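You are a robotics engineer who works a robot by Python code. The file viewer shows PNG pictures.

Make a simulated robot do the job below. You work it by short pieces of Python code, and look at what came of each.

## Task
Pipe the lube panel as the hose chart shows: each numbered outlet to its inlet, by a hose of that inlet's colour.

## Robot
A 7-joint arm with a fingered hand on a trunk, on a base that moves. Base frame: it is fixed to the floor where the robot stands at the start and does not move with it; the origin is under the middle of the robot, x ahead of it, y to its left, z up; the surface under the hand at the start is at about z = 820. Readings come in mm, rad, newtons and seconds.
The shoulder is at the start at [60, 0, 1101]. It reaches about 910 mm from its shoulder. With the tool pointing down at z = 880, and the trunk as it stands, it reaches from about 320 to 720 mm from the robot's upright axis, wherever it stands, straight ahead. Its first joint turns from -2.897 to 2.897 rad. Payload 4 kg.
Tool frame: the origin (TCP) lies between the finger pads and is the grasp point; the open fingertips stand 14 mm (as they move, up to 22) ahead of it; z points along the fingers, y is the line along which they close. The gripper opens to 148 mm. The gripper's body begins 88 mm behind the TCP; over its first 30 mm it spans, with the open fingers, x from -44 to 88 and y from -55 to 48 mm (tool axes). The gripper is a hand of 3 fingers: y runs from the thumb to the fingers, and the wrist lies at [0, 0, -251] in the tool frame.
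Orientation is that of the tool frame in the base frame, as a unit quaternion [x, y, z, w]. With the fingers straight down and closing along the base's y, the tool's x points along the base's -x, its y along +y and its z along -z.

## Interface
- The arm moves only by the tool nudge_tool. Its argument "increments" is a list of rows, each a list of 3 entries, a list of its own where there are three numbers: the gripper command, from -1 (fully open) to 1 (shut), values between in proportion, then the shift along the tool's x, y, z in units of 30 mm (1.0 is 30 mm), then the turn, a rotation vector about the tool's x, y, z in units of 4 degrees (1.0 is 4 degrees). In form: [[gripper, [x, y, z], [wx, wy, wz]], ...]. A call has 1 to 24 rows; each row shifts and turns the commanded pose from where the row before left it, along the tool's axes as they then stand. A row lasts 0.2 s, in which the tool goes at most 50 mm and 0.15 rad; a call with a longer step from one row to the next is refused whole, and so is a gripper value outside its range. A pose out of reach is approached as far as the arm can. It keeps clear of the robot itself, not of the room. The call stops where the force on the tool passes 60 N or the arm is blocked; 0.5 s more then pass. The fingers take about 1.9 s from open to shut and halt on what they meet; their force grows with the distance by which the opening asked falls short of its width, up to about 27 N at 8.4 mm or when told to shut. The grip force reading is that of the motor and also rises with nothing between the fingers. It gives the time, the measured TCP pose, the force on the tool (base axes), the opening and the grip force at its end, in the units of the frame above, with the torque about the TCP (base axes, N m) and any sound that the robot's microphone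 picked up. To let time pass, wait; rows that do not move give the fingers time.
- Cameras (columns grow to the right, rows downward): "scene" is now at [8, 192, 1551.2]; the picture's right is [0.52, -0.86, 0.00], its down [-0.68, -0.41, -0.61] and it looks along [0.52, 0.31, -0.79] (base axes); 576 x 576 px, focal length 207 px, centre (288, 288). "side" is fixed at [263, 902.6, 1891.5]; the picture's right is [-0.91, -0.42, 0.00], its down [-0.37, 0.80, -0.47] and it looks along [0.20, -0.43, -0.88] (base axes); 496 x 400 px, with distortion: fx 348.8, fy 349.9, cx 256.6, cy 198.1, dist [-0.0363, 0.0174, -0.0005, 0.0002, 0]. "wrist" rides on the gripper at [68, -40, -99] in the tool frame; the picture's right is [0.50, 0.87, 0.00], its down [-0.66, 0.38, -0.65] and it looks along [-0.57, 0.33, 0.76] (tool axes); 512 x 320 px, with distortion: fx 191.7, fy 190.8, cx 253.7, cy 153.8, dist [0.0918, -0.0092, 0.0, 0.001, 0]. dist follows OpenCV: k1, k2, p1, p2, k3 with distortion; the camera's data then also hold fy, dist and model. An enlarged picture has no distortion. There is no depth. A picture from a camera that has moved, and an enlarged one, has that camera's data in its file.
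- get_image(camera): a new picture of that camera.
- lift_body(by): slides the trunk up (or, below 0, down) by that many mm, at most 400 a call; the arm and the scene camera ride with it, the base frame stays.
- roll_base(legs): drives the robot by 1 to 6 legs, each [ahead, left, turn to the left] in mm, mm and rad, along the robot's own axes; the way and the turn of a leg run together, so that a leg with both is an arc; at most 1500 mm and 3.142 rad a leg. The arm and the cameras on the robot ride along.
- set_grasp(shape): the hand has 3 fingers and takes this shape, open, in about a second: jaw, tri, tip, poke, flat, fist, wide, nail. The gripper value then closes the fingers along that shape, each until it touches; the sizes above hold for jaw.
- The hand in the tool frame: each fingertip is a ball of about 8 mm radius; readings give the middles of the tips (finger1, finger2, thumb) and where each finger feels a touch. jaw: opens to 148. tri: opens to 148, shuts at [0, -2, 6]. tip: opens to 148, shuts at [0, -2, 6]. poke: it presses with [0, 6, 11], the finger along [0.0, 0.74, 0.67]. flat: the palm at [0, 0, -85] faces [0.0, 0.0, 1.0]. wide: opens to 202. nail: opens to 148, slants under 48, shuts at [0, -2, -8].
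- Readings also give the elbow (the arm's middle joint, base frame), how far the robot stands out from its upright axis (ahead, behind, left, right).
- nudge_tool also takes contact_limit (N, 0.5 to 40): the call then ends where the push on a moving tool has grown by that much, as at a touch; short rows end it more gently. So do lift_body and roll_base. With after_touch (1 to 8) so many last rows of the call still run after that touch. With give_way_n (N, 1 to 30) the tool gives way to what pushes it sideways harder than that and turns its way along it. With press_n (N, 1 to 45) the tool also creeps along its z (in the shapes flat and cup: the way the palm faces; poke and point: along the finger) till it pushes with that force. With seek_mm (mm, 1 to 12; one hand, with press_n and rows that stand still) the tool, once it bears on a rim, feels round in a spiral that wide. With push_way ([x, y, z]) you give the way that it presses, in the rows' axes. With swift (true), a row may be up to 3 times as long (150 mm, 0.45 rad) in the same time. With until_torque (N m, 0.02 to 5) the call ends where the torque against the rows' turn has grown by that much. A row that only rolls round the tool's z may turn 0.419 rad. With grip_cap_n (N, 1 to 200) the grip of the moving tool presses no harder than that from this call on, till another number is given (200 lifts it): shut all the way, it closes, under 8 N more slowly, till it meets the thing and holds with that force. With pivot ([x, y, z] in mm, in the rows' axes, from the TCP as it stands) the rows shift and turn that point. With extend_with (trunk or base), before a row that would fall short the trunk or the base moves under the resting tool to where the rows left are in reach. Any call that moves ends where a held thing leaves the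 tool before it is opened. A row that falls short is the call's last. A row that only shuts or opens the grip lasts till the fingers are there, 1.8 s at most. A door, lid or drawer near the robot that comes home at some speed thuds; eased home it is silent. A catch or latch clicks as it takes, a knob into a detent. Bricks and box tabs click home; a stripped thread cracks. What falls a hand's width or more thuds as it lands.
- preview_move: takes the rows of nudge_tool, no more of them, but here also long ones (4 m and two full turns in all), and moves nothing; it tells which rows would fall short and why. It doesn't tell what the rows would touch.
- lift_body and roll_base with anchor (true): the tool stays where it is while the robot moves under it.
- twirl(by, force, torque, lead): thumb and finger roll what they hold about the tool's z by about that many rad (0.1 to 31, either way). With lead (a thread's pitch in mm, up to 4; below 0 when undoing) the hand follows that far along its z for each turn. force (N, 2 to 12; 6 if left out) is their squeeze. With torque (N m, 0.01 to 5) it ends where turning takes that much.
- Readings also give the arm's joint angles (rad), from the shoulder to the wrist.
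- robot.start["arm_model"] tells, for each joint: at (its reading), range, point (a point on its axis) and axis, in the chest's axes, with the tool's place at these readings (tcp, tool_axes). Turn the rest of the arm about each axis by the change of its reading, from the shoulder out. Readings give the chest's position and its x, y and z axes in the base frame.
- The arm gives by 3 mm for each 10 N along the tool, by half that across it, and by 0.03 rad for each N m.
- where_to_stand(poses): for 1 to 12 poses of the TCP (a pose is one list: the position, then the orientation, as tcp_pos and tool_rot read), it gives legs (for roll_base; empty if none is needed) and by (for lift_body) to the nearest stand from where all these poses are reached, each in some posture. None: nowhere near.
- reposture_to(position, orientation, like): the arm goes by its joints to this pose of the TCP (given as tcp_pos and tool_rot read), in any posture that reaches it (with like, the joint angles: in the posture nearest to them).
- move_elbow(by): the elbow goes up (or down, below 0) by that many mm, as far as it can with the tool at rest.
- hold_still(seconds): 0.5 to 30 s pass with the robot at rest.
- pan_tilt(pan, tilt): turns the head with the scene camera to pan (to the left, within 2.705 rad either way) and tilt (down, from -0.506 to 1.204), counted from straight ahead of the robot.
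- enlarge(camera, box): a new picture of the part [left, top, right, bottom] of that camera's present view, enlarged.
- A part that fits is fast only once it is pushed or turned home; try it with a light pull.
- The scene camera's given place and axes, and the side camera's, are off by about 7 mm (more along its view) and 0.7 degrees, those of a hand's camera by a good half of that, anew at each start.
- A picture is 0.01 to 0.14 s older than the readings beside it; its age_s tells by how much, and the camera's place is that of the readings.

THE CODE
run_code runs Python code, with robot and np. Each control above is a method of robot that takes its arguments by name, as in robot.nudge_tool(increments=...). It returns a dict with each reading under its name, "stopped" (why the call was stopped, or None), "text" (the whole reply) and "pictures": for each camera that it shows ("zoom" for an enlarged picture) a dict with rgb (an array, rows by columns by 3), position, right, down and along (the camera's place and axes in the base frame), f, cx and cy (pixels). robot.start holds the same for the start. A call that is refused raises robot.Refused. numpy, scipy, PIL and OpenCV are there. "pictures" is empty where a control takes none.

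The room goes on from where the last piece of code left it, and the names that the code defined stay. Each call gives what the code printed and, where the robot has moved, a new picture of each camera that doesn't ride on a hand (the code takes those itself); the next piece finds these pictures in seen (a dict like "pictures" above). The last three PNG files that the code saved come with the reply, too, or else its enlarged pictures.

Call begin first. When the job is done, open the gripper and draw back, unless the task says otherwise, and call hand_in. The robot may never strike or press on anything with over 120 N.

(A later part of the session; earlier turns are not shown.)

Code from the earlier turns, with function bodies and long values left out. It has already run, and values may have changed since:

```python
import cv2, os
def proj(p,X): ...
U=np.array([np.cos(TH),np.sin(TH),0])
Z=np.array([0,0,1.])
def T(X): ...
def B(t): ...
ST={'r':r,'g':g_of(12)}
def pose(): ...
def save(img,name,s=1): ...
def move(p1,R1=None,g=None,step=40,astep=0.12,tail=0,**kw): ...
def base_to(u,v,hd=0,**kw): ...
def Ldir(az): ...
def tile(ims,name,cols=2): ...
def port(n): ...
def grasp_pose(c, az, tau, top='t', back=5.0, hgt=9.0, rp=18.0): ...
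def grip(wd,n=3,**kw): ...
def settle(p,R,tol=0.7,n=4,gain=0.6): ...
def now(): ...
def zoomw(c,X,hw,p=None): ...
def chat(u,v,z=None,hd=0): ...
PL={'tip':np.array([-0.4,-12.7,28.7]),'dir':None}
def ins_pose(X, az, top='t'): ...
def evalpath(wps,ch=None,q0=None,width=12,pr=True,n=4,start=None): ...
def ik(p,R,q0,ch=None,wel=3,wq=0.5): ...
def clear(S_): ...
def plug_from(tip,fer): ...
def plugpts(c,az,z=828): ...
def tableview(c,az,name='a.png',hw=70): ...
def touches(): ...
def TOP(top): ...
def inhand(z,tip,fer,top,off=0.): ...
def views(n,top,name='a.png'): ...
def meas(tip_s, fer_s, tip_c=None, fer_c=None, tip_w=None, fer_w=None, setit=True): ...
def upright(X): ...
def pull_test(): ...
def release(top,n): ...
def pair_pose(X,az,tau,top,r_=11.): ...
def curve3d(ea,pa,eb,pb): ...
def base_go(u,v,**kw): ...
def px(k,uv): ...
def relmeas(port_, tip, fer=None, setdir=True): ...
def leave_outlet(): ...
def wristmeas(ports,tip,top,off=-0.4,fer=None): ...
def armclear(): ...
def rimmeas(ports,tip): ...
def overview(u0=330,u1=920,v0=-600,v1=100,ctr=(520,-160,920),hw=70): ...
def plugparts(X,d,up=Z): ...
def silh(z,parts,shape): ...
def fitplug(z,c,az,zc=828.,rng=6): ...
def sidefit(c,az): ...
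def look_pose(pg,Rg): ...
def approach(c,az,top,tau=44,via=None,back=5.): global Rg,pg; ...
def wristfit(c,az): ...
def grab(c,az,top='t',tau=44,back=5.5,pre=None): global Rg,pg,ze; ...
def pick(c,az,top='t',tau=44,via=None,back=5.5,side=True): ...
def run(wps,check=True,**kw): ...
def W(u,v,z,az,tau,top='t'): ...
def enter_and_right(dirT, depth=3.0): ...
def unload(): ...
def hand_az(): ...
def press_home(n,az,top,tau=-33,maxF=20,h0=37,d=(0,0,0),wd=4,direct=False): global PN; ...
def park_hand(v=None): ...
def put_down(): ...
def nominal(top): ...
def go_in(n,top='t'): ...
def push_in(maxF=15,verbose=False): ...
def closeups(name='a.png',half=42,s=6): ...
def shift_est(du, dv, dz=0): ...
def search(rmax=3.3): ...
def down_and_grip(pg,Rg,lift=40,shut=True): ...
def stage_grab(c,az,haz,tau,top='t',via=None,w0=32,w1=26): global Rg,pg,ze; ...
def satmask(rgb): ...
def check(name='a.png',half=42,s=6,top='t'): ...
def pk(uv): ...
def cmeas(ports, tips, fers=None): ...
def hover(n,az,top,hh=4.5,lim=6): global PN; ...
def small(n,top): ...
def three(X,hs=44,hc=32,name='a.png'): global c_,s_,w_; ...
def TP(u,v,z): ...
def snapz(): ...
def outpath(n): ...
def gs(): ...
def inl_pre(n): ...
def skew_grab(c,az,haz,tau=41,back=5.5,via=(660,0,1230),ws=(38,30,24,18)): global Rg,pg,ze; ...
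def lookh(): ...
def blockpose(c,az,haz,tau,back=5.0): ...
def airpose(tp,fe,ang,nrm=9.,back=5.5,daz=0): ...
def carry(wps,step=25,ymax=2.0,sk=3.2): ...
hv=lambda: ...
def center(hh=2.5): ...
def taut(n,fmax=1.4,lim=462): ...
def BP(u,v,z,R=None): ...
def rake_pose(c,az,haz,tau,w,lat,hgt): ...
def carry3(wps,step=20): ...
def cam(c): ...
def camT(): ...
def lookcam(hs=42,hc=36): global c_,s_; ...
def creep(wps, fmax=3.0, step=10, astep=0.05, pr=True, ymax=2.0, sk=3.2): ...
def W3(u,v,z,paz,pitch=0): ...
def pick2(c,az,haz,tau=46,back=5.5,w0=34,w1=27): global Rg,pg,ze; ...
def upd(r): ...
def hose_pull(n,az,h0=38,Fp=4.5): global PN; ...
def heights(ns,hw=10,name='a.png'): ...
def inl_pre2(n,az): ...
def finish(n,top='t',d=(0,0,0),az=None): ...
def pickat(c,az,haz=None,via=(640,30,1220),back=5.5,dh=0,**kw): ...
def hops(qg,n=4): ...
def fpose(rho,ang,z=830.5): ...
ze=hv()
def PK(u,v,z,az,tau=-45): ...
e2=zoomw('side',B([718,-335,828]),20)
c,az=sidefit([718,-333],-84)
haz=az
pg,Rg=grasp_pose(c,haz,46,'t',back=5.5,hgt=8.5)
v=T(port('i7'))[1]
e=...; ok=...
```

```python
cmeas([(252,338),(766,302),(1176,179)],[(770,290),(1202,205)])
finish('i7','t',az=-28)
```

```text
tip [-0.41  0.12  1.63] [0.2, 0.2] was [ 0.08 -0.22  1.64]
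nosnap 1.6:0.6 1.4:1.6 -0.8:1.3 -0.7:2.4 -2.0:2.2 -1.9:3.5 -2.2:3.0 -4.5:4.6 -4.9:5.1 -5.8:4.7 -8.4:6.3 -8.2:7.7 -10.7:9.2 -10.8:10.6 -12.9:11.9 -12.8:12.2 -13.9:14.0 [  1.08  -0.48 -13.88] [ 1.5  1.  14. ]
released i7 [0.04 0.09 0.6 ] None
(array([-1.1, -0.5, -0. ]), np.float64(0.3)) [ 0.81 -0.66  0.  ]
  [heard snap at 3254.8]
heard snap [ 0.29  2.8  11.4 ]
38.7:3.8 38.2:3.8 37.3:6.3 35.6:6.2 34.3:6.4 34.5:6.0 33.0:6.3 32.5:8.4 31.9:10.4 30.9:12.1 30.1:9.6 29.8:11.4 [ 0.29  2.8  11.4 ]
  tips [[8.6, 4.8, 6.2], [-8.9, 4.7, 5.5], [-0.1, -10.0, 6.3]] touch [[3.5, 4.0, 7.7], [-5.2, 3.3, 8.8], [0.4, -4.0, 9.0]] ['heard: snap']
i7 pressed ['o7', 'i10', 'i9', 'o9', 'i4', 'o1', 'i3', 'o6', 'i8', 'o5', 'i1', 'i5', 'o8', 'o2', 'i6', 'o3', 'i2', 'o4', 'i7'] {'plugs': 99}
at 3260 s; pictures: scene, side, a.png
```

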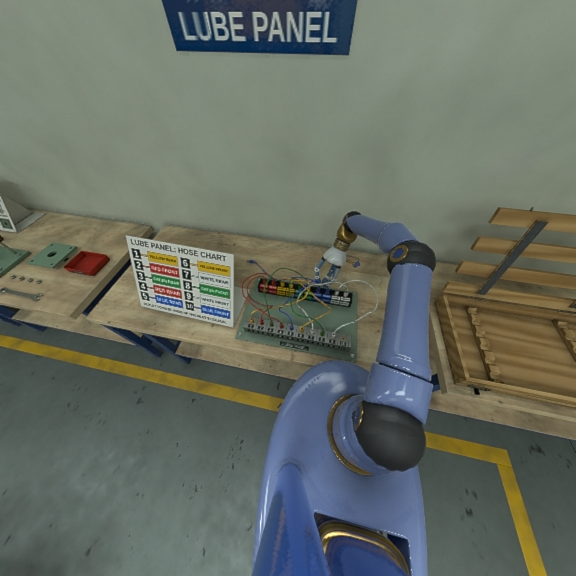

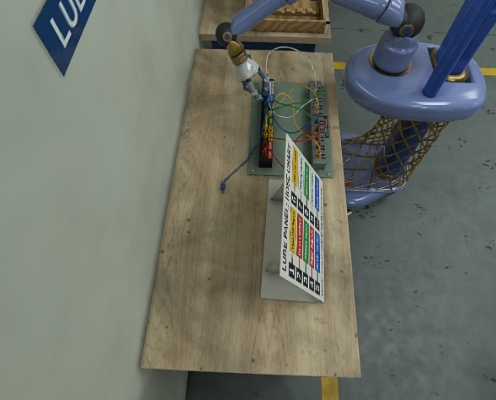

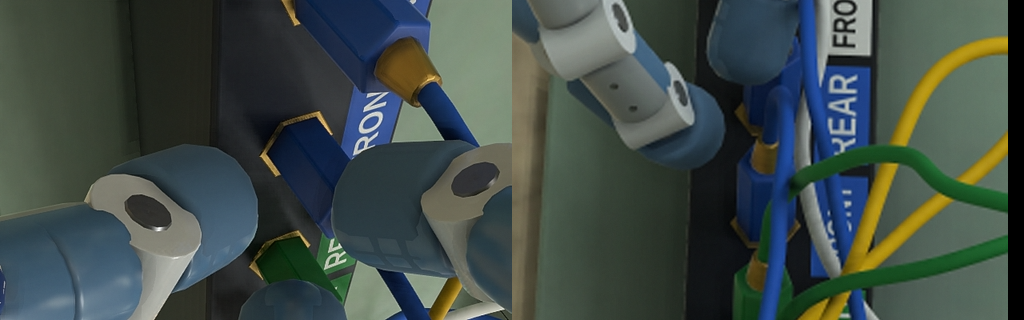

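```python
creep([W(632,v-25,925,-42,-30),W(668,v-45,1000,-55,-15),W(660,v-70,1190,-80,5),W(480,-480,1250,-110,0)],step=18,astep=.1,ymax=99,sk=99)
base_go(58,-200);overview(330,920,-400,300,ctr=(560,-120,920),hw=50)
```

```text
[ 632. -238.  927.] [-0.9 -0.1  0.1] w 16.9 thumb [  0.  -15.1   4.9] skew -0.2
[ 667. -257. 1000.] [-0.5 -0.3  0.4] w 16.9 thumb [  0.  -15.1   4.9] skew -0.2
[ 660. -283. 1192.] [ 0.2 -0.2 -0.5] w 16.9 thumb [  0.  -15.1   4.9] skew -0.2
[ 481. -479. 1250.] [0.  0.1 0.6] w 16.9 thumb [  0.  -15.1   4.9] skew -0.2
base (array([  32.92, -359.79, 1143.7 ]), np.float64(0.01850027610646402)) None [166.7, -313.0, 0.394]
base (array([  33.33, -199.65, 1143.2 ]), np.float64(0.08240117558165708)) None [107.6, -169.6, 0.395]
base (array([  57.6 , -198.56, 1143.3 ]), np.float64(0.01850027610646402)) None [132.5, -164.2, 0.391]
at 3281 s; pictures: scene, side, a.png
```

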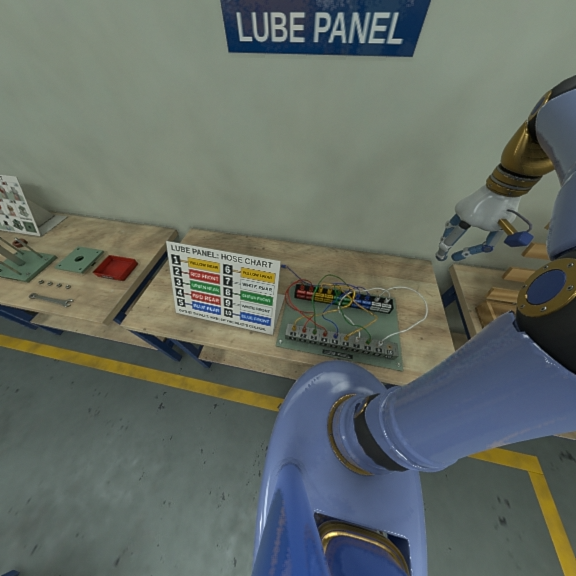

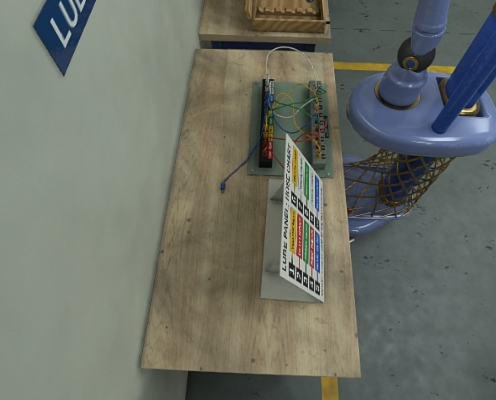

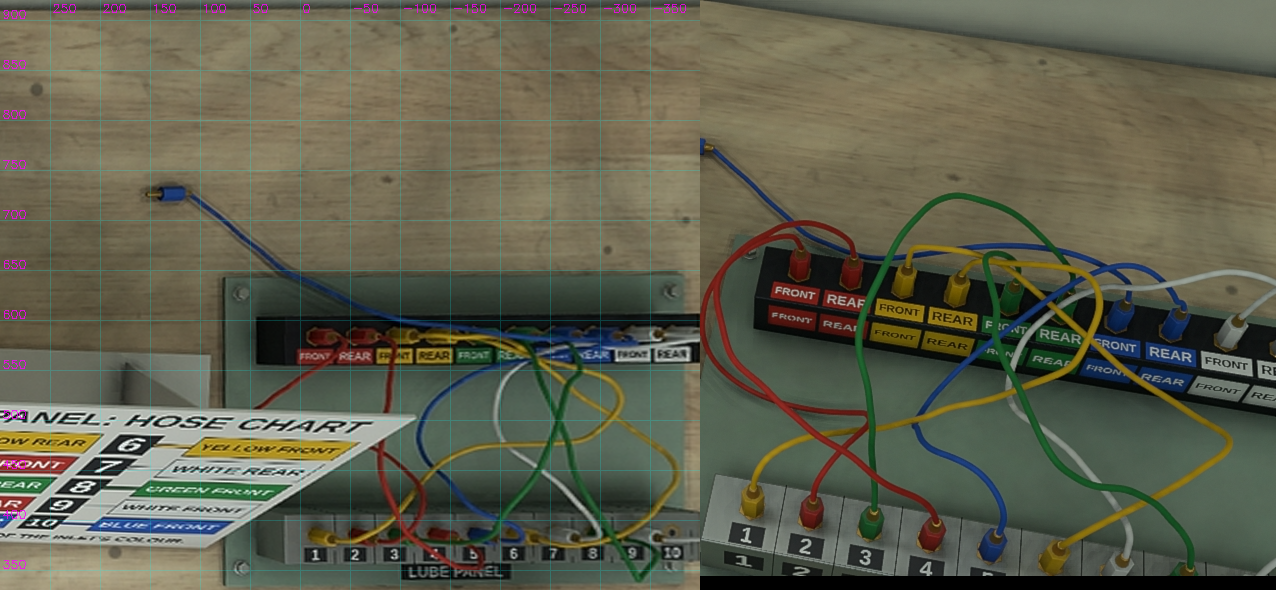

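```python
pickat([726,129],90,haz=76,back=5.5,w0=34,w1=27)
```

```text
side fit [725.99 129.67] 90.6 q 0.62
[-0.1   0.38  0.02  1.45  0.83  1.13  1.63]
[725. 126. 970.] [-0.26  0.97  0.    1.22  1.05  0.81  1.37] m 0.99 e 0.2 {}
[725. 126. 840.] [-0.26  1.24  0.    1.13  1.21  0.74  1.15] m 0.82 e 0.3 {'h_table': -1}
{'plugs': 99} [-0.4  0.6 -1.1]
[725. 126. 880.] [-0.26  1.14  0.    1.18  1.17  0.75  1.2 ] m 0.92 e 0.3 {}
[725. 126. 840.] [-0.26  1.23 -0.    1.13  1.21  0.74  1.14] m 0.83 e 0.3 {'h_table': -1}
wrist fit [725.72 130.02] 91.7 q 0.68 shift [-0.27  0.35]
(array([-0.3,  0.7, -0.2]), np.float64(0.3))
down [-0.94  0.48  0.26] [ 0.38 -0.91  1.4 ] tips z [829.04 829.16 852.26]
held w 5.2 thumb [-0.3 -2.8  2.6] skew -0.6 15.6 None
at 3306 s; pictures: scene, side, a.png
```

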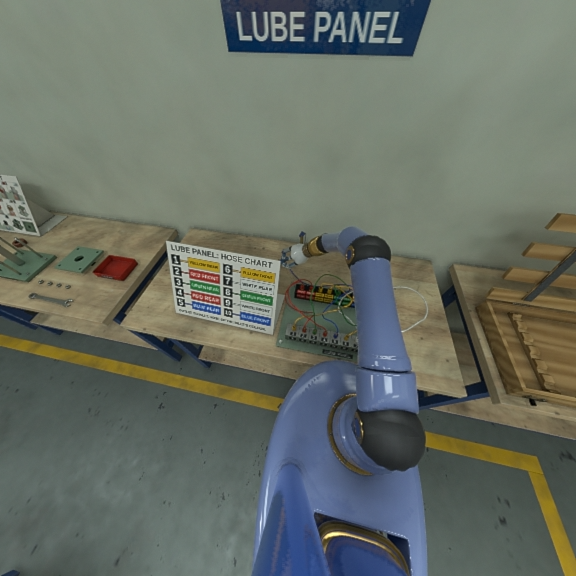

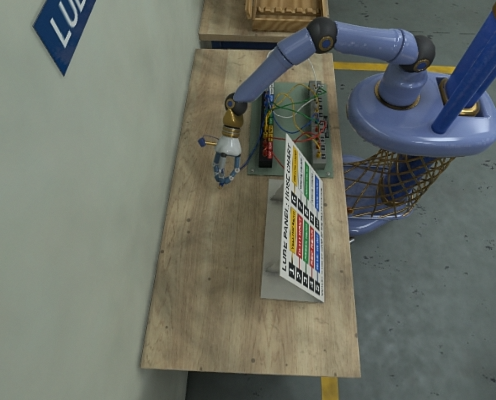

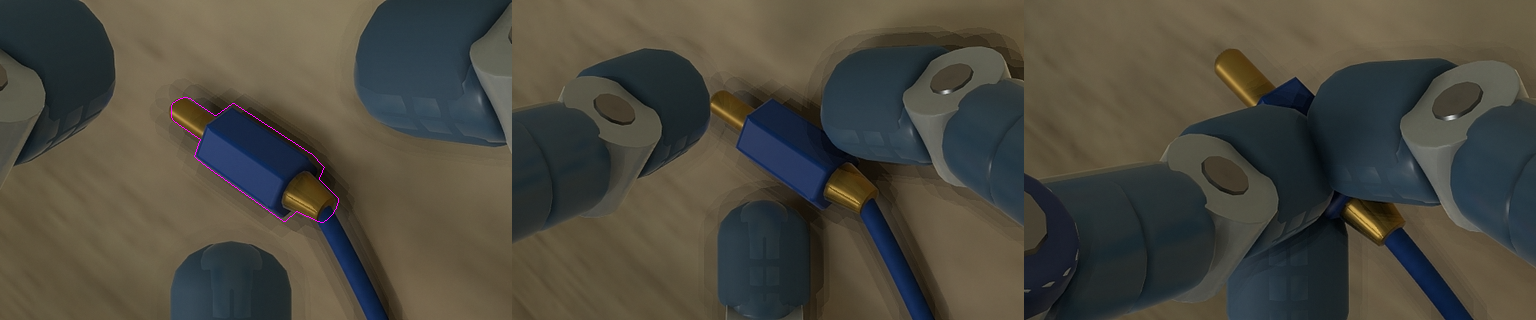

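```python
PL['tip'],PL['dir']=inhand(ze,(204,60),(368,234),'t',off=0.)
pa=[W(732,128,960,72,50),W(740,112,1060,66,64),W(743,87,1138,62,76)]
q,m,e=evalpath(pa+[W(762,120,1165,62,76)],width=0)
ok=e<2 and creep(pa,step=15,astep=.07)
if ok:
    za=hv();zb=taut('i7');ze=hv();s_=zoomw('side',B([670,-50,1000]),70);tile([za,zb,ze,s_],'a.png',2)
```

```text
tip [  0.   -14.27  28.41] len 41.5 angle 42.0
[732. 128. 960.] [-0.26  0.98 -0.    1.28  1.23  0.75  1.24] m 0.95 e 0.3 {}
[ 740.  112. 1060.] [-0.2   0.81 -0.    1.46  1.57  0.82  1.02] m 1.10 e 0.2 {}
[ 743.   87. 1138.] [-0.14  0.69  0.    1.57  1.8   0.94  0.88] m 0.99 e 0.1 {}
[ 762.  120. 1165.] [-0.19  0.72  0.    1.44  1.75  0.87  1.01] m 1.02 e 0.1 {}
[729. 131. 960.] [-0.8 -0.8 -1. ] w 5.2 thumb [-0.3 -2.8  2.6] skew -0.6
[ 742.  112. 1060.] [-0.5 -0.5  0.6] w 5.2 thumb [-0.3 -2.8  2.6] skew -0.6
[ 742.   87. 1137.] [-0.7 -0.  -0.6] w 5.2 thumb [-0.3 -2.8  2.6] skew -0.6
418:0.7 424:-0.3 429:-0.3 436:0.7 442:2.2 w 5.2 thumb [-0.3 -2.8  2.6] skew -0.6
at 3319 s; pictures: scene, side, a.png
```

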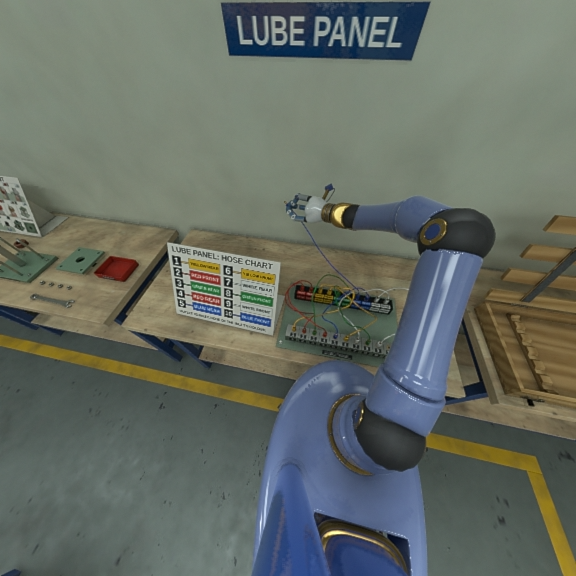

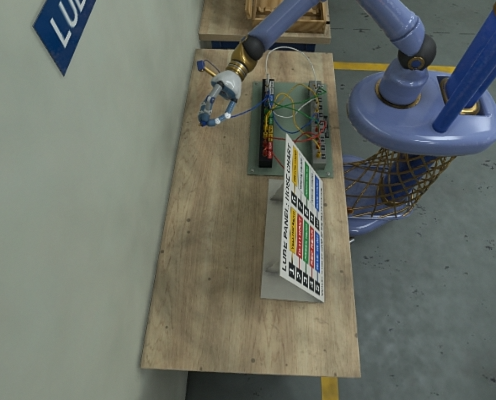

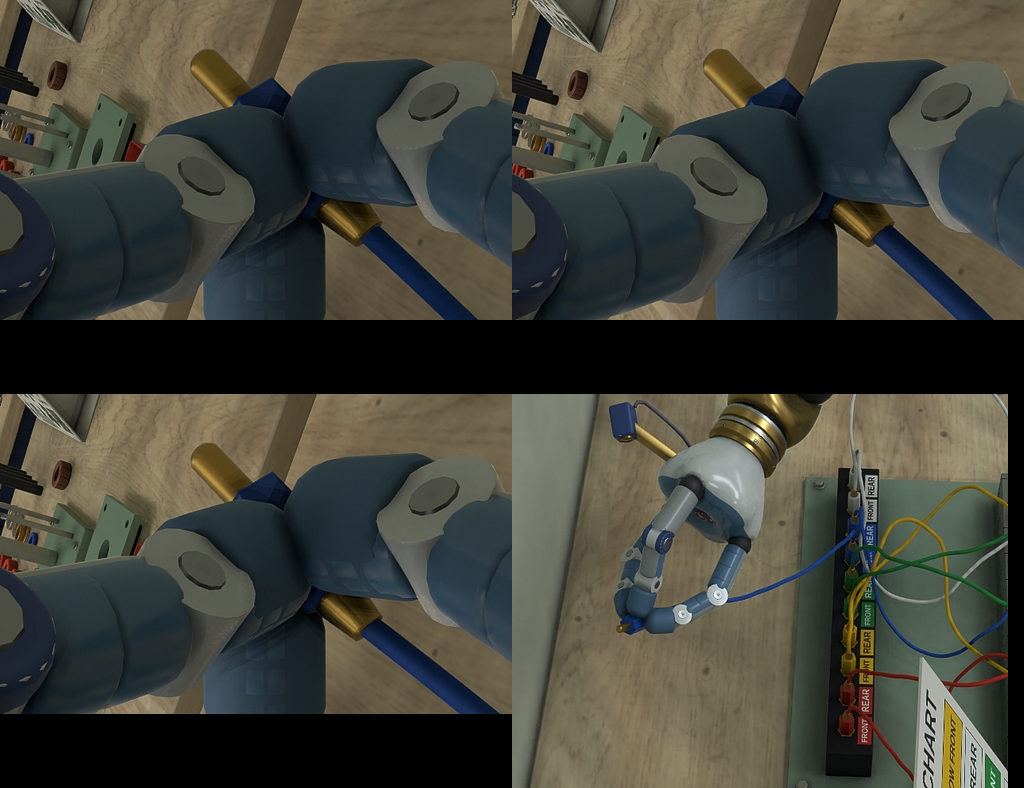

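```python
v=T(port('o10'))[1]
pa=[W(680,-20,1235,72,62),W(605,-125,1285,98,48)]
q,m,e=evalpath(pa,width=0)
ch=chat(30,-430);q1,e1_=ik(*pa[-1],q,ch);print(q1,e1_)
pb=[W(500,-215,1280,136,34),W(400,-280,1225,165,24)]
q2,m2,e2_=evalpath(pb,ch,q1,0,start=pa[-1])
ch=chat(15,-620);q3,e3=ik(*pb[-1],q2,ch);print(q3,e3);evalpath([W(305,v,1130,186,20)],ch,q3,0,start=pb[-1])
ok=max(e,e1_,e2_,e3)<2 and creep(pa,step=22,astep=.1)
if ok:
    base_to(32,-200,anchor=True);base_to(30,-430,anchor=True);ok=creep(pb,step=22,astep=.1)
if ok:
    base_to(15,-620,anchor=True);ok=creep([W(305,v,1130,186,20)],step=20,astep=.1)
ze=hv();s_=zoomw('side',B([450,-260,1000]),80);c_=zoomw('scene',B([450,-280,1000]),90);tile([ze,s_,c_],'a.png',3)
```

```text
[ 680.  -20. 1235.] [ 0.06  0.45 -0.01  1.49  1.18  1.19  1.34] m 0.82 e 0.1 {}
[ 605. -125. 1285.] [0.23 0.53 0.03 1.06 0.79 1.81 1.32] m 0.20 e 0.1 {}
[-0.22  0.65  0.01  0.85  0.83  1.56  1.68] 0.13878674207551178
[ 500. -215. 1280.] [-0.18  0.55  0.09  0.92  0.49  1.96  1.15] m 0.05 e 0.1 {}
[ 400. -280. 1225.] [-0.26  0.2   0.04  1.54  0.21  1.76  0.57] m 0.09 e 0.1 {}
[-0.62  0.54  0.03  1.04  0.32  1.82  0.95] 0.07361867977089208
[ 305. -327. 1130.] [-0.76  0.27  0.01  1.71  0.21  1.44  0.6 ] m 0.29 e 0.0 {}
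[ 678.  -21. 1235.] [-0.8 -0.5  0.5] w 5.1 thumb [ 0.7 -1.6  3.4] skew -0.6
[ 605. -126. 1285.] [0.4 0.7 0.4] w 5.1 thumb [ 0.7 -1.6  3.4] skew -0.6
base (array([  31.79, -199.99, 1149.6 ]), np.float64(0.02598737886404633)) None [102.1, -170.9, 0.388]
base (array([  29.09, -428.88, 1149.1 ]), np.float64(0.06432914259095684)) None [193.4, -385.4, 0.393]
[ 499. -214. 1282.] [ 0.4  0.1 -0.5] w 4.9 thumb [ 0.7 -1.6  3.4] skew -0.6
[ 400. -279. 1225.] [-0.3 -0.7 -0.7] w 4.9 thumb [ 0.7 -1.6  3.4] skew -0.5
base (array([  16.63, -623.31, 1149.6 ]), np.float64(0.14939362728245584)) None [251.1, -569.2, 0.394]
[ 306. -328. 1126.] [ 0.9 -0.3 -0.7] w 4.9 thumb [ 0.7 -1.6  3.4] skew -0.5
at 3348 s; pictures: scene, side, a.png
```

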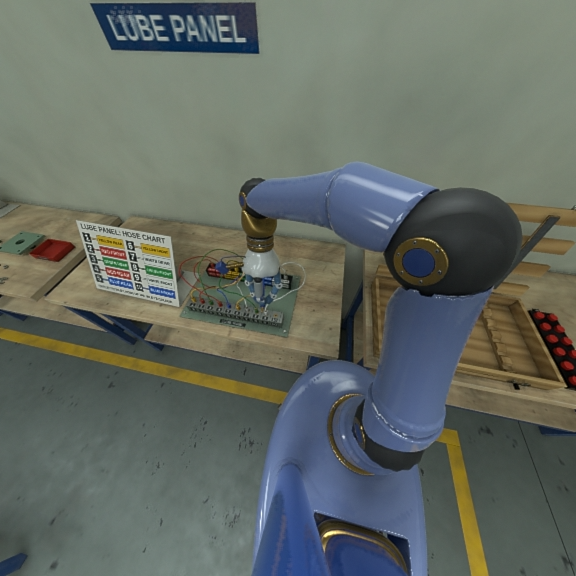

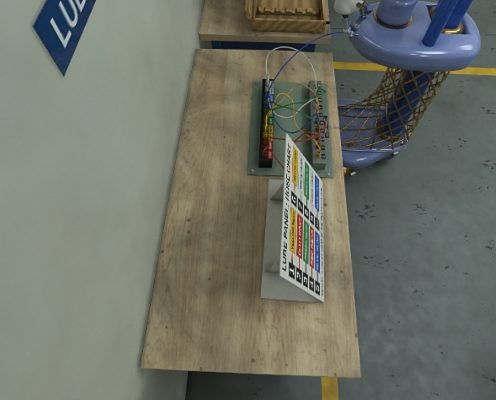

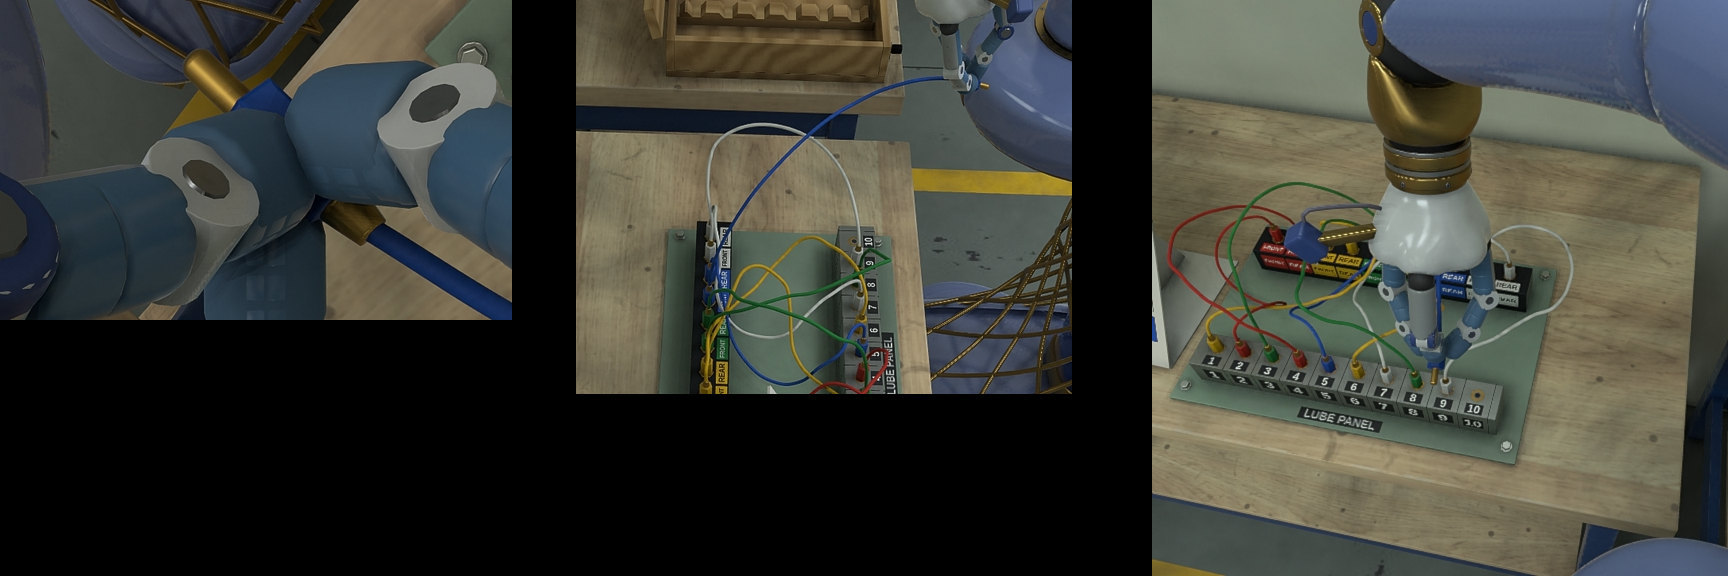

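```python
PL['tip'],PL['dir']=inhand(ze,(197,61),(369,234),'t',off=0.)
base_go(-10,v-385,anchor=True);upd(robot.pan_tilt(pan=0.5,tilt=0.95));print(gs())
pc=[W(268,v-4,1055,188,14),W(298,v,1003,184,-12),W(342,v,950,180,-38),ins_pose(port('o10')+Z*14-U*18,178,'t')]
q,m,e=evalpath(pc,width=0)
ok=e<2 and creep(pc,step=15,astep=.08)
ze=hv();s_=zoomw('side',B([420,-310,940]),45);c_=zoomw('scene',B([420,-300,940]),50);tile([ze,s_,c_],'b.png',3)
if ok:
    PN=port('o10');p1,R1=ins_pose(PN+Z*4.5,178,'t');creep([(p1+Z*3,R1)],step=4);settle(p1,R1,tol=.9,n=3);check();print(gs())
```

```text
tip [  0.   -15.52  26.91] len 41.6 angle 39.0
base (array([  -9.39, -710.71, 1148.4 ]), np.float64(0.07491084458800601)) None [265.5, -659.3, 0.394]
w 4.9 thumb [ 0.7 -1.6  3.4] skew -0.5
[ 268. -331. 1055.] [-0.95  0.46 -0.    1.65  0.19  1.2   0.73] m 0.56 e 0.0 {}
[ 298. -327. 1003.] [-1.11  0.41 -0.02  1.92 -0.26  0.72  1.21] m 0.65 e 0.0 {}
[ 342. -327.  950.] [-1.23  0.59 -0.01  2.04 -1.22  0.66  2.28] m 0.53 e 0.1 {}
[ 366. -326.  914.] [-1.27  0.78 -0.    2.   -1.53  0.85  2.68] m 0.32 e 0.1 {}
[ 269. -332. 1055.] [ 0.1  0.2 -0.6] w 4.9 thumb [ 0.7 -1.6  3.4] skew -0.5
[ 299. -327. 1001.] [-0.4  0.7 -0.7] w 4.9 thumb [ 0.7 -1.6  3.4] skew -0.5
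[ 340. -329.  950.] [ 0.4  0.  -1. ] w 4.9 thumb [ 0.7 -1.6  3.4] skew -0.5
[ 366. -326.  915.] [0.3 1.  0. ] w 4.9 thumb [ 0.7 -1.6  3.4] skew -0.5
[ 384. -327.  910.] [ 0.1  0.1 -0.7] w 4.9 thumb [ 0.7 -1.6  3.4] skew -0.5
tip est [2.25 1.2  4.92] F [-0.48  0.41 -0.8 ]
  tips [[9.7, 3.5, 4.8], [-10.3, 4.0, 4.8], [0.7, -1.6, 3.4]] touch [[5.8, 5.5, 9.7], [-5.6, 4.6, 9.0], None] []
w 4.9 thumb [ 0.7 -1.6  3.4] skew -0.5
at 3365 s; pictures: scene, side, b.png, a.png
```

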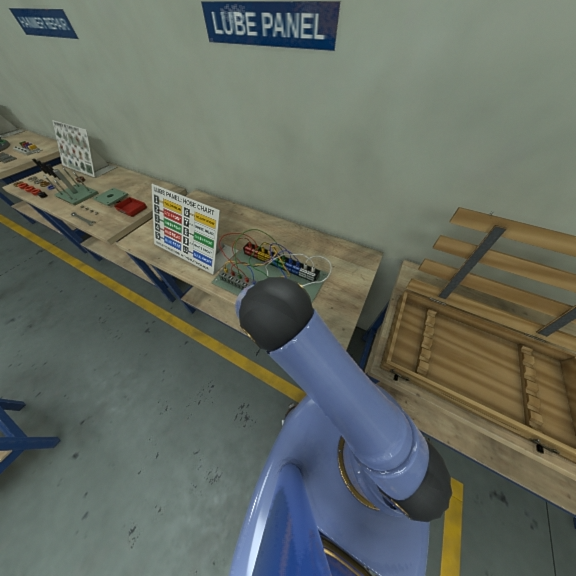

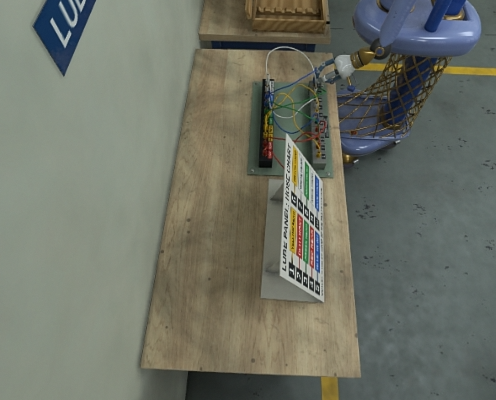

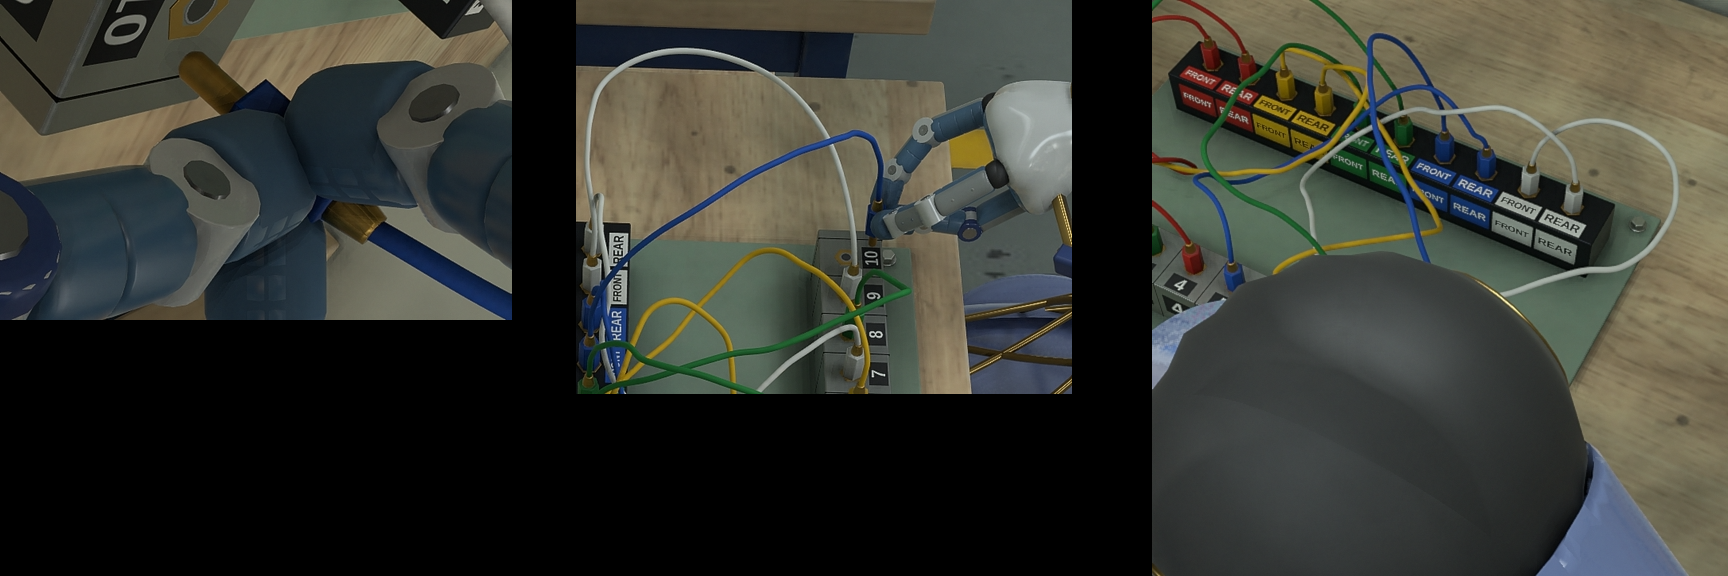

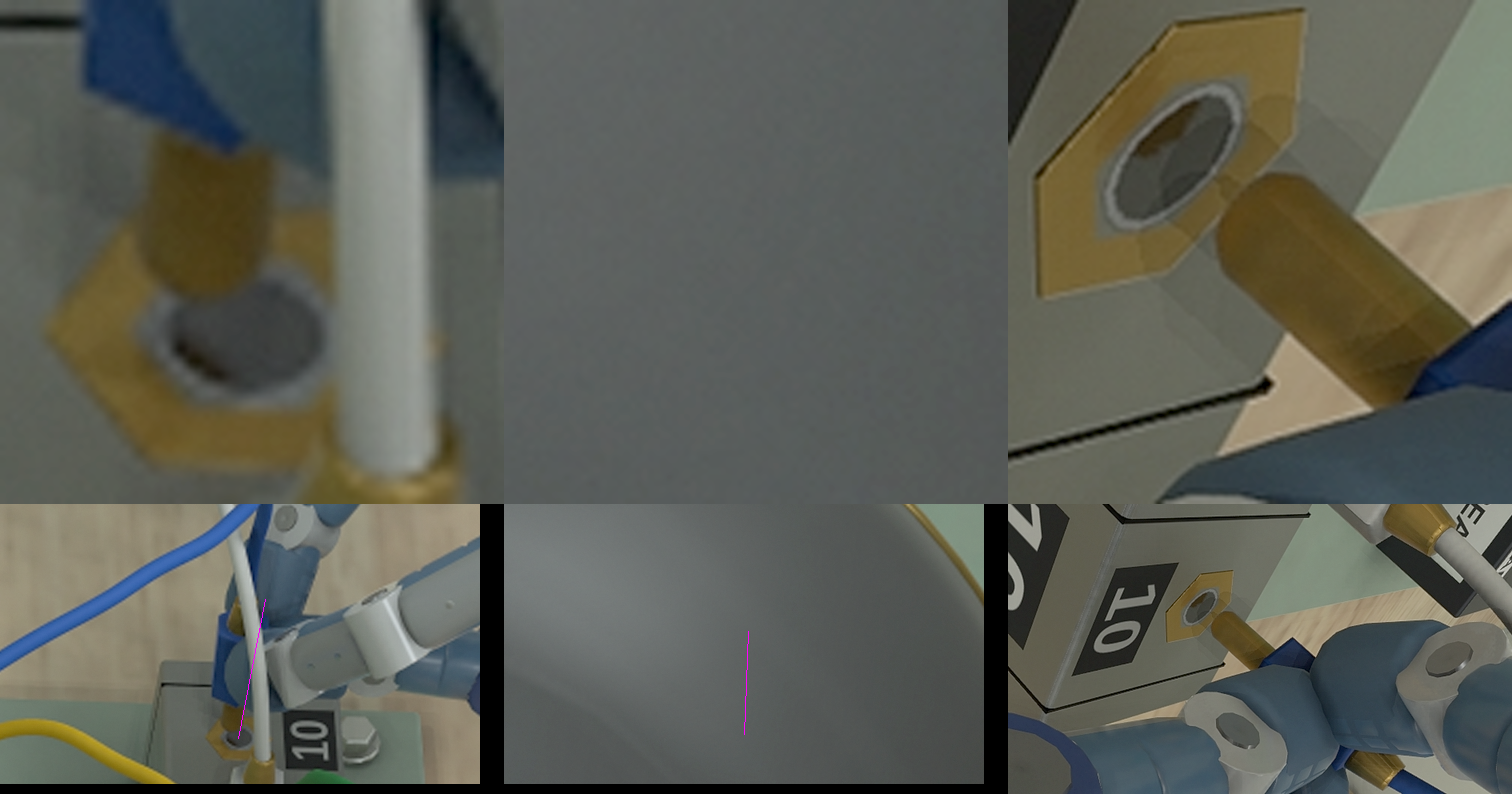

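```python
cmeas([(243,335),(1172,155)],[(202,256),(1262,218)],[(241,599),(1398,778)])
center(2.0);check();print(gs())
```

```text
tip [ 2.49 -0.55  4.24] [0.03, 0.03] was [2.25 1.2  4.92]
fer [ 6.32 -0.09 47.33] [0.33, 0.33] len 43.3 dir [-0.09 -0.01 -1.  ]
centre [-0.05 -0.06  1.59] 0
tip est [ 0.16 -0.1   1.71] F [ 0.74 -0.31 -0.5 ]
  tips [[9.7, 3.5, 4.8], [-10.3, 4.0, 4.8], [0.7, -1.6, 3.4]] touch [[6.0, 5.1, 9.5], [-5.5, 5.2, 9.3], None] []
w 4.9 thumb [ 0.7 -1.6  3.4] skew -0.5
at 3368 s; pictures: scene, side, a.png
```

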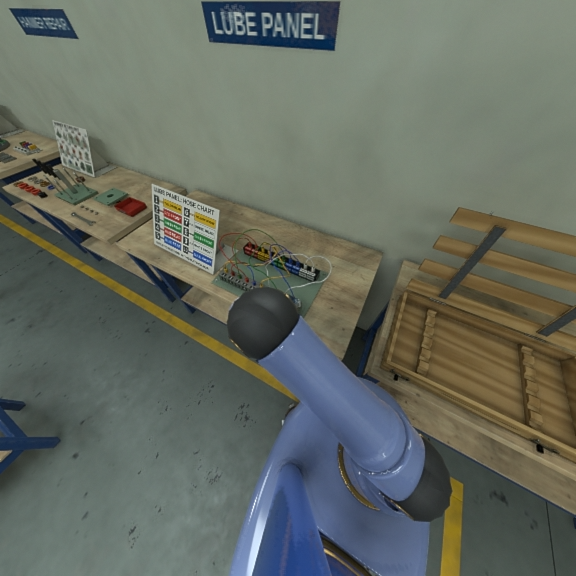

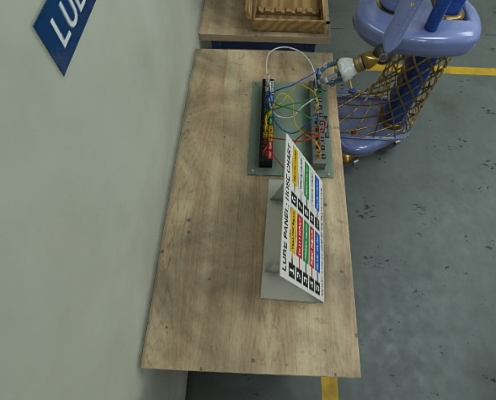

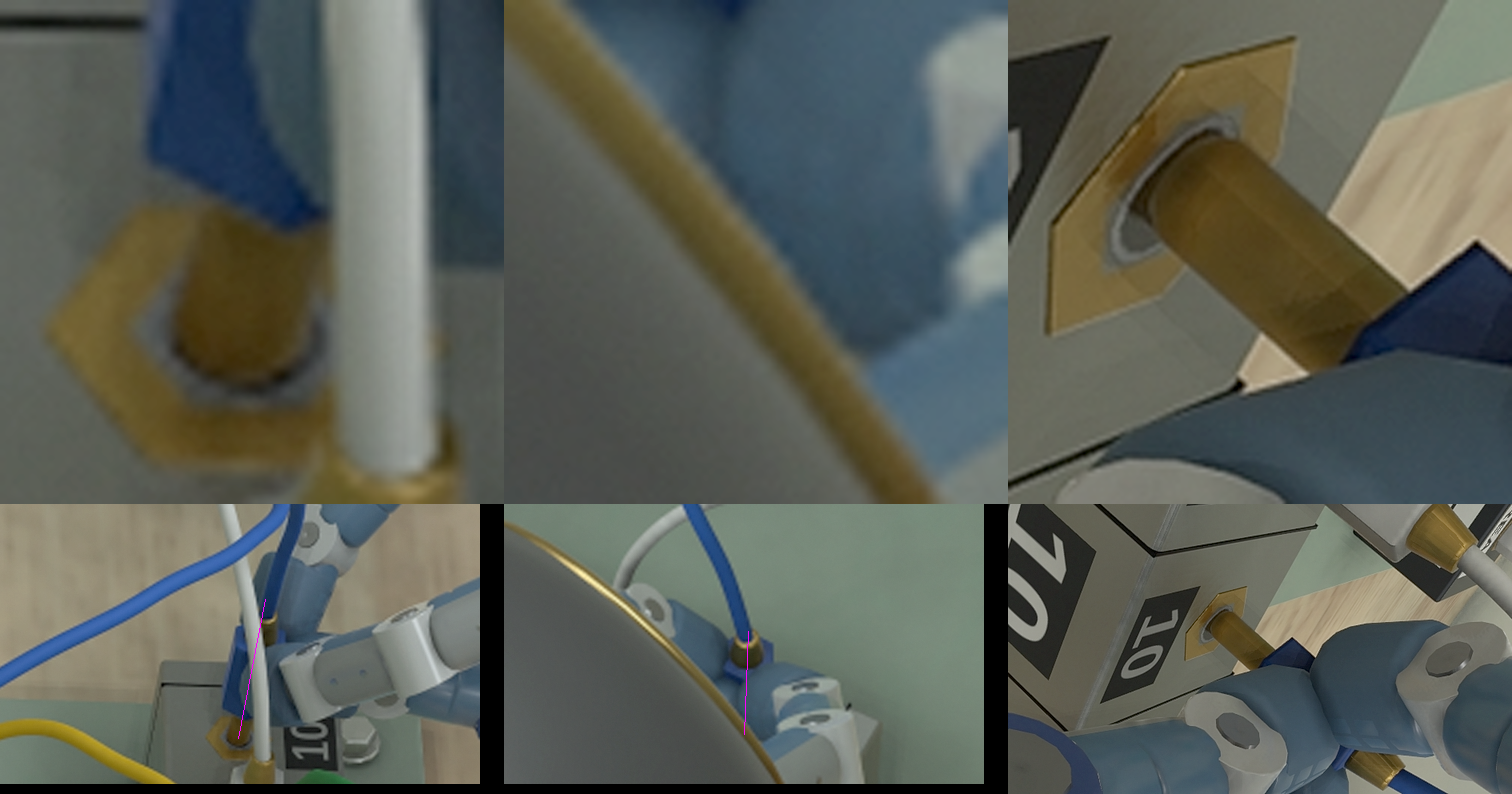

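```python
cmeas([(243,335),(1174,188)],[(240,335),(1192,183)],[(268,616),(748,638)])
finish('o10','t',az=178)
```

```text
tip [0.33 0.56 0.62] [0.12, 0.12] was [ 0.16 -0.1   1.71]
fer [-0.42  0.71 43.96] [1.09, 1.09] len 43.3 dir [ 0.02 -0.   -1.  ]
nosnap 0.6:0.4 -0.2:-0.1 -0.8:0.1 -2.6:1.3 -2.9:1.6 -3.7:1.7 -5.9:4.1 -7.9:3.2 -8.1:4.4 -9.4:5.9 -9.7:7.5 -12.4:7.7 -11.7:9.5 -11.5:11.4 -14.3:10.8 -16.1:11.6 -17.3:11.8 [ -2.35   1.   -17.3 ] [-1.19 -1.56 11.8 ]
released o10 [-0.01 -0.54  0.4 ] None
(array([-0.6, -0.4,  1.2]), np.float64(0.4)) [ 0.02  0.32 -0.3 ]
  [heard snap at 3397.6]
heard snap [-1.1 -0.3  8.6]
38.4:3.1 38.4:2.4 36.9:2.5 37.4:3.5 36.9:5.1 35.7:6.1 33.1:2.9 32.6:5.7 32.1:7.6 30.7:11.2 30.7:11.3 27.7:8.6 [-1.1 -0.3  8.6]
  tips [[8.8, 5.2, 6.4], [-9.1, 5.3, 6.3], [0.0, -10.0, 6.3]] touch [[6.1, 2.8, 10.6], [-4.7, 4.0, 8.7], [0.1, -5.0, 10.1]] ['heard: snap']
o10 pressed ['o7', 'i10', 'i9', 'o9', 'i4', 'o1', 'i3', 'o6', 'i8', 'o5', 'i1', 'i5', 'o8', 'o2', 'i6', 'o3', 'i2', 'o4', 'i7', 'o10'] {'plugs': 99}
at 3402 s; pictures: scene, side, a.png
```

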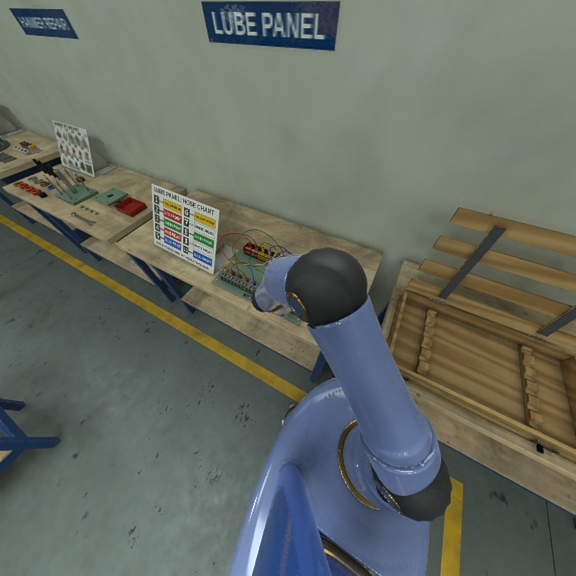

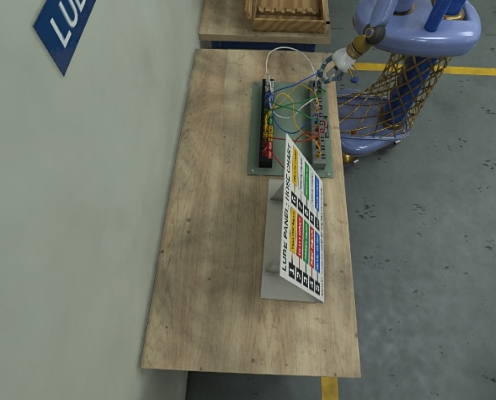

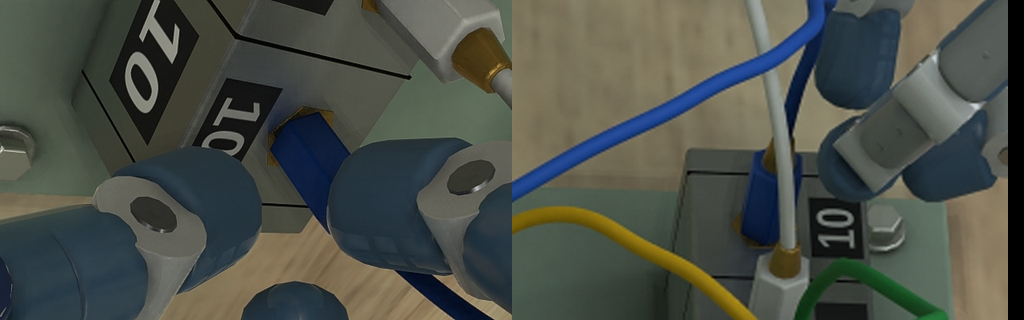

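```python
p,R=pose()
creep([(p-U*30,R),(p-U*70+Z*8,R),(p-U*85+Z*70,R),W(290,-380,1190,190,-15),W(340,-760,1290,230,0),W(200,-1020,1290,230,0)],step=22,astep=.12,ymax=99,sk=99)
base_to(10,-180);upd(robot.pan_tilt(pan=0.0,tilt=1.0));now()
e1=zoomw('scene',B([490,-150,930]),58);e3=zoomw('scene',B([450,305,960]),62);e2=zoomw('side',B([490,-170,930]),72)
tile([e1,e3],'a.png',2);save(cv2.resize(e2['rgb'],None,fx=2,fy=2,interpolation=cv2.INTER_CUBIC),'b.png')
```

```text
[ 337. -327.  912.] [-0.8 -0.2 -0.1] w 15.9 thumb [ -0.4 -15.1   5.6] skew -1.3
[ 296. -324.  919.] [-0.4 -0.5 -0.5] w 15.9 thumb [ -0.4 -15.1   5.6] skew -1.3
[ 282. -325.  980.] [ 0.1 -0.1 -1.1] w 15.9 thumb [ -0.4 -15.1   5.6] skew -1.3
[ 290. -382. 1190.] [ 0.2  0.3 -0.1] w 16.0 thumb [ -0.4 -15.1   5.6] skew -1.3
[ 342. -759. 1292.] [-1.   0.8 -0.6] w 16.0 thumb [ -0.4 -15.1   5.6] skew -1.3
[  200. -1020.  1289.] [ 0.7 -0.3  0.8] w 16.0 thumb [ -0.4 -15.1   5.6] skew -1.3
base (array([   9.39, -183.24, 1149.2 ]), np.float64(0.3367114054683112)) None [76.3, -166.8, 0.396]
at 3430 s; pictures: scene, side, a.png, b.png
```

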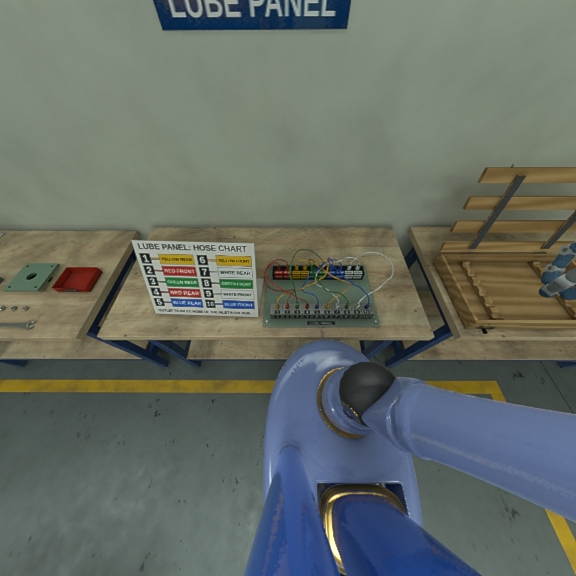

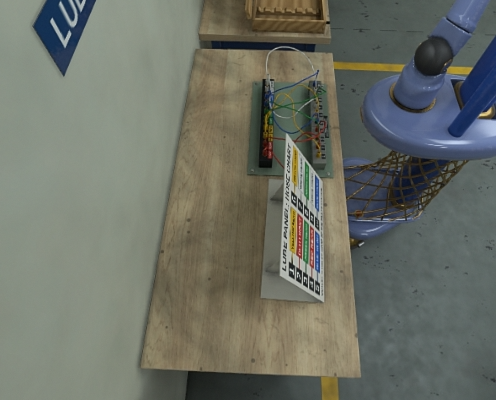

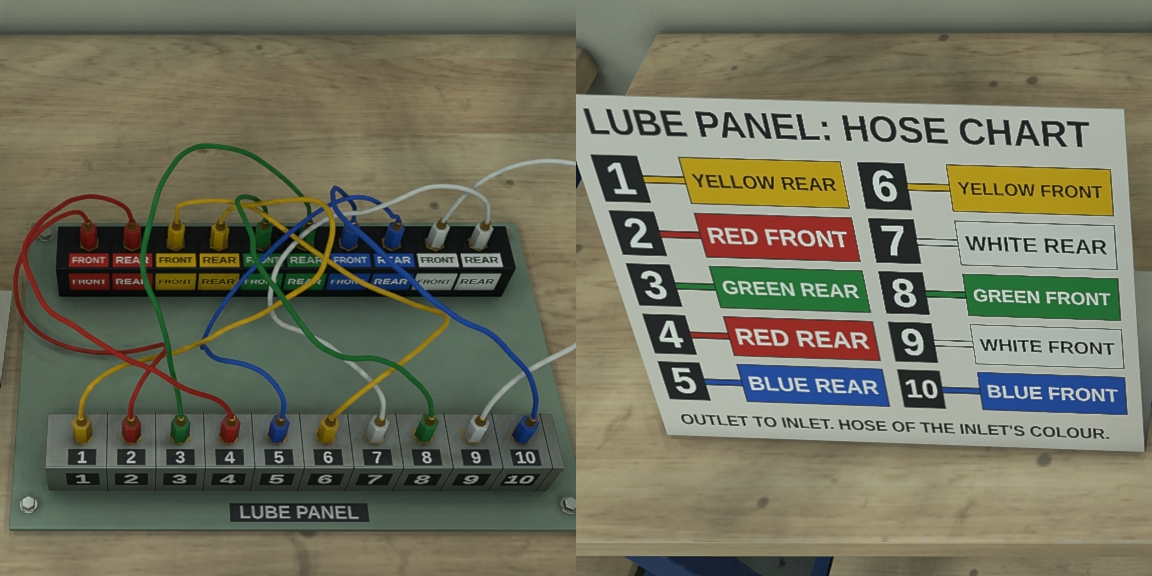

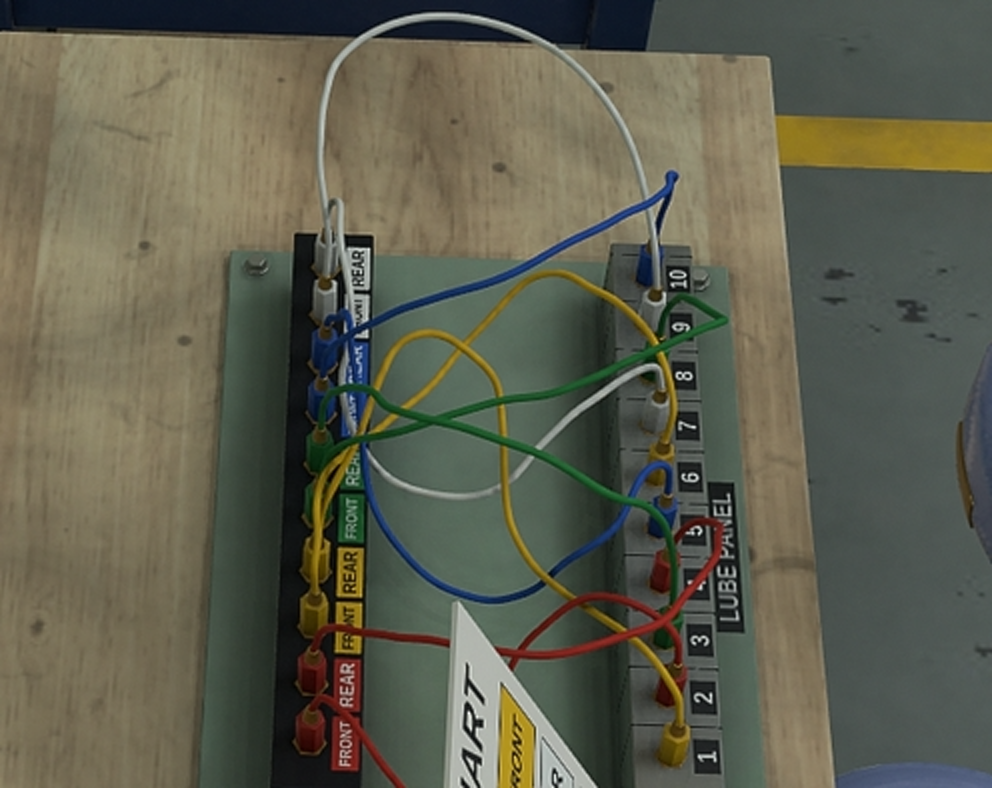

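```python
def strip(pre,ks,hw=26):
    X_=np.mean([port(pre+str(k)) for k in ks],0)+Z*12
    e=zoomw('scene',X_,hw);uv=proj(e,X_)[0];im=e['rgb'][int(uv[1])-75:int(uv[1])+75]
    return np.clip(255*(cv2.resize(im,None,fx=2.4,fy=2.4,interpolation=cv2.INTER_CUBIC)/255.)**.75,0,255).astype(np.uint8)
tile([strip('o',[1,5],30),strip('o',[6,10],30),strip('i',[1,5],27),strip('i',[6,10],27)],'a.png',1)
```

```text
at 3430 s; pictures: a.png
```

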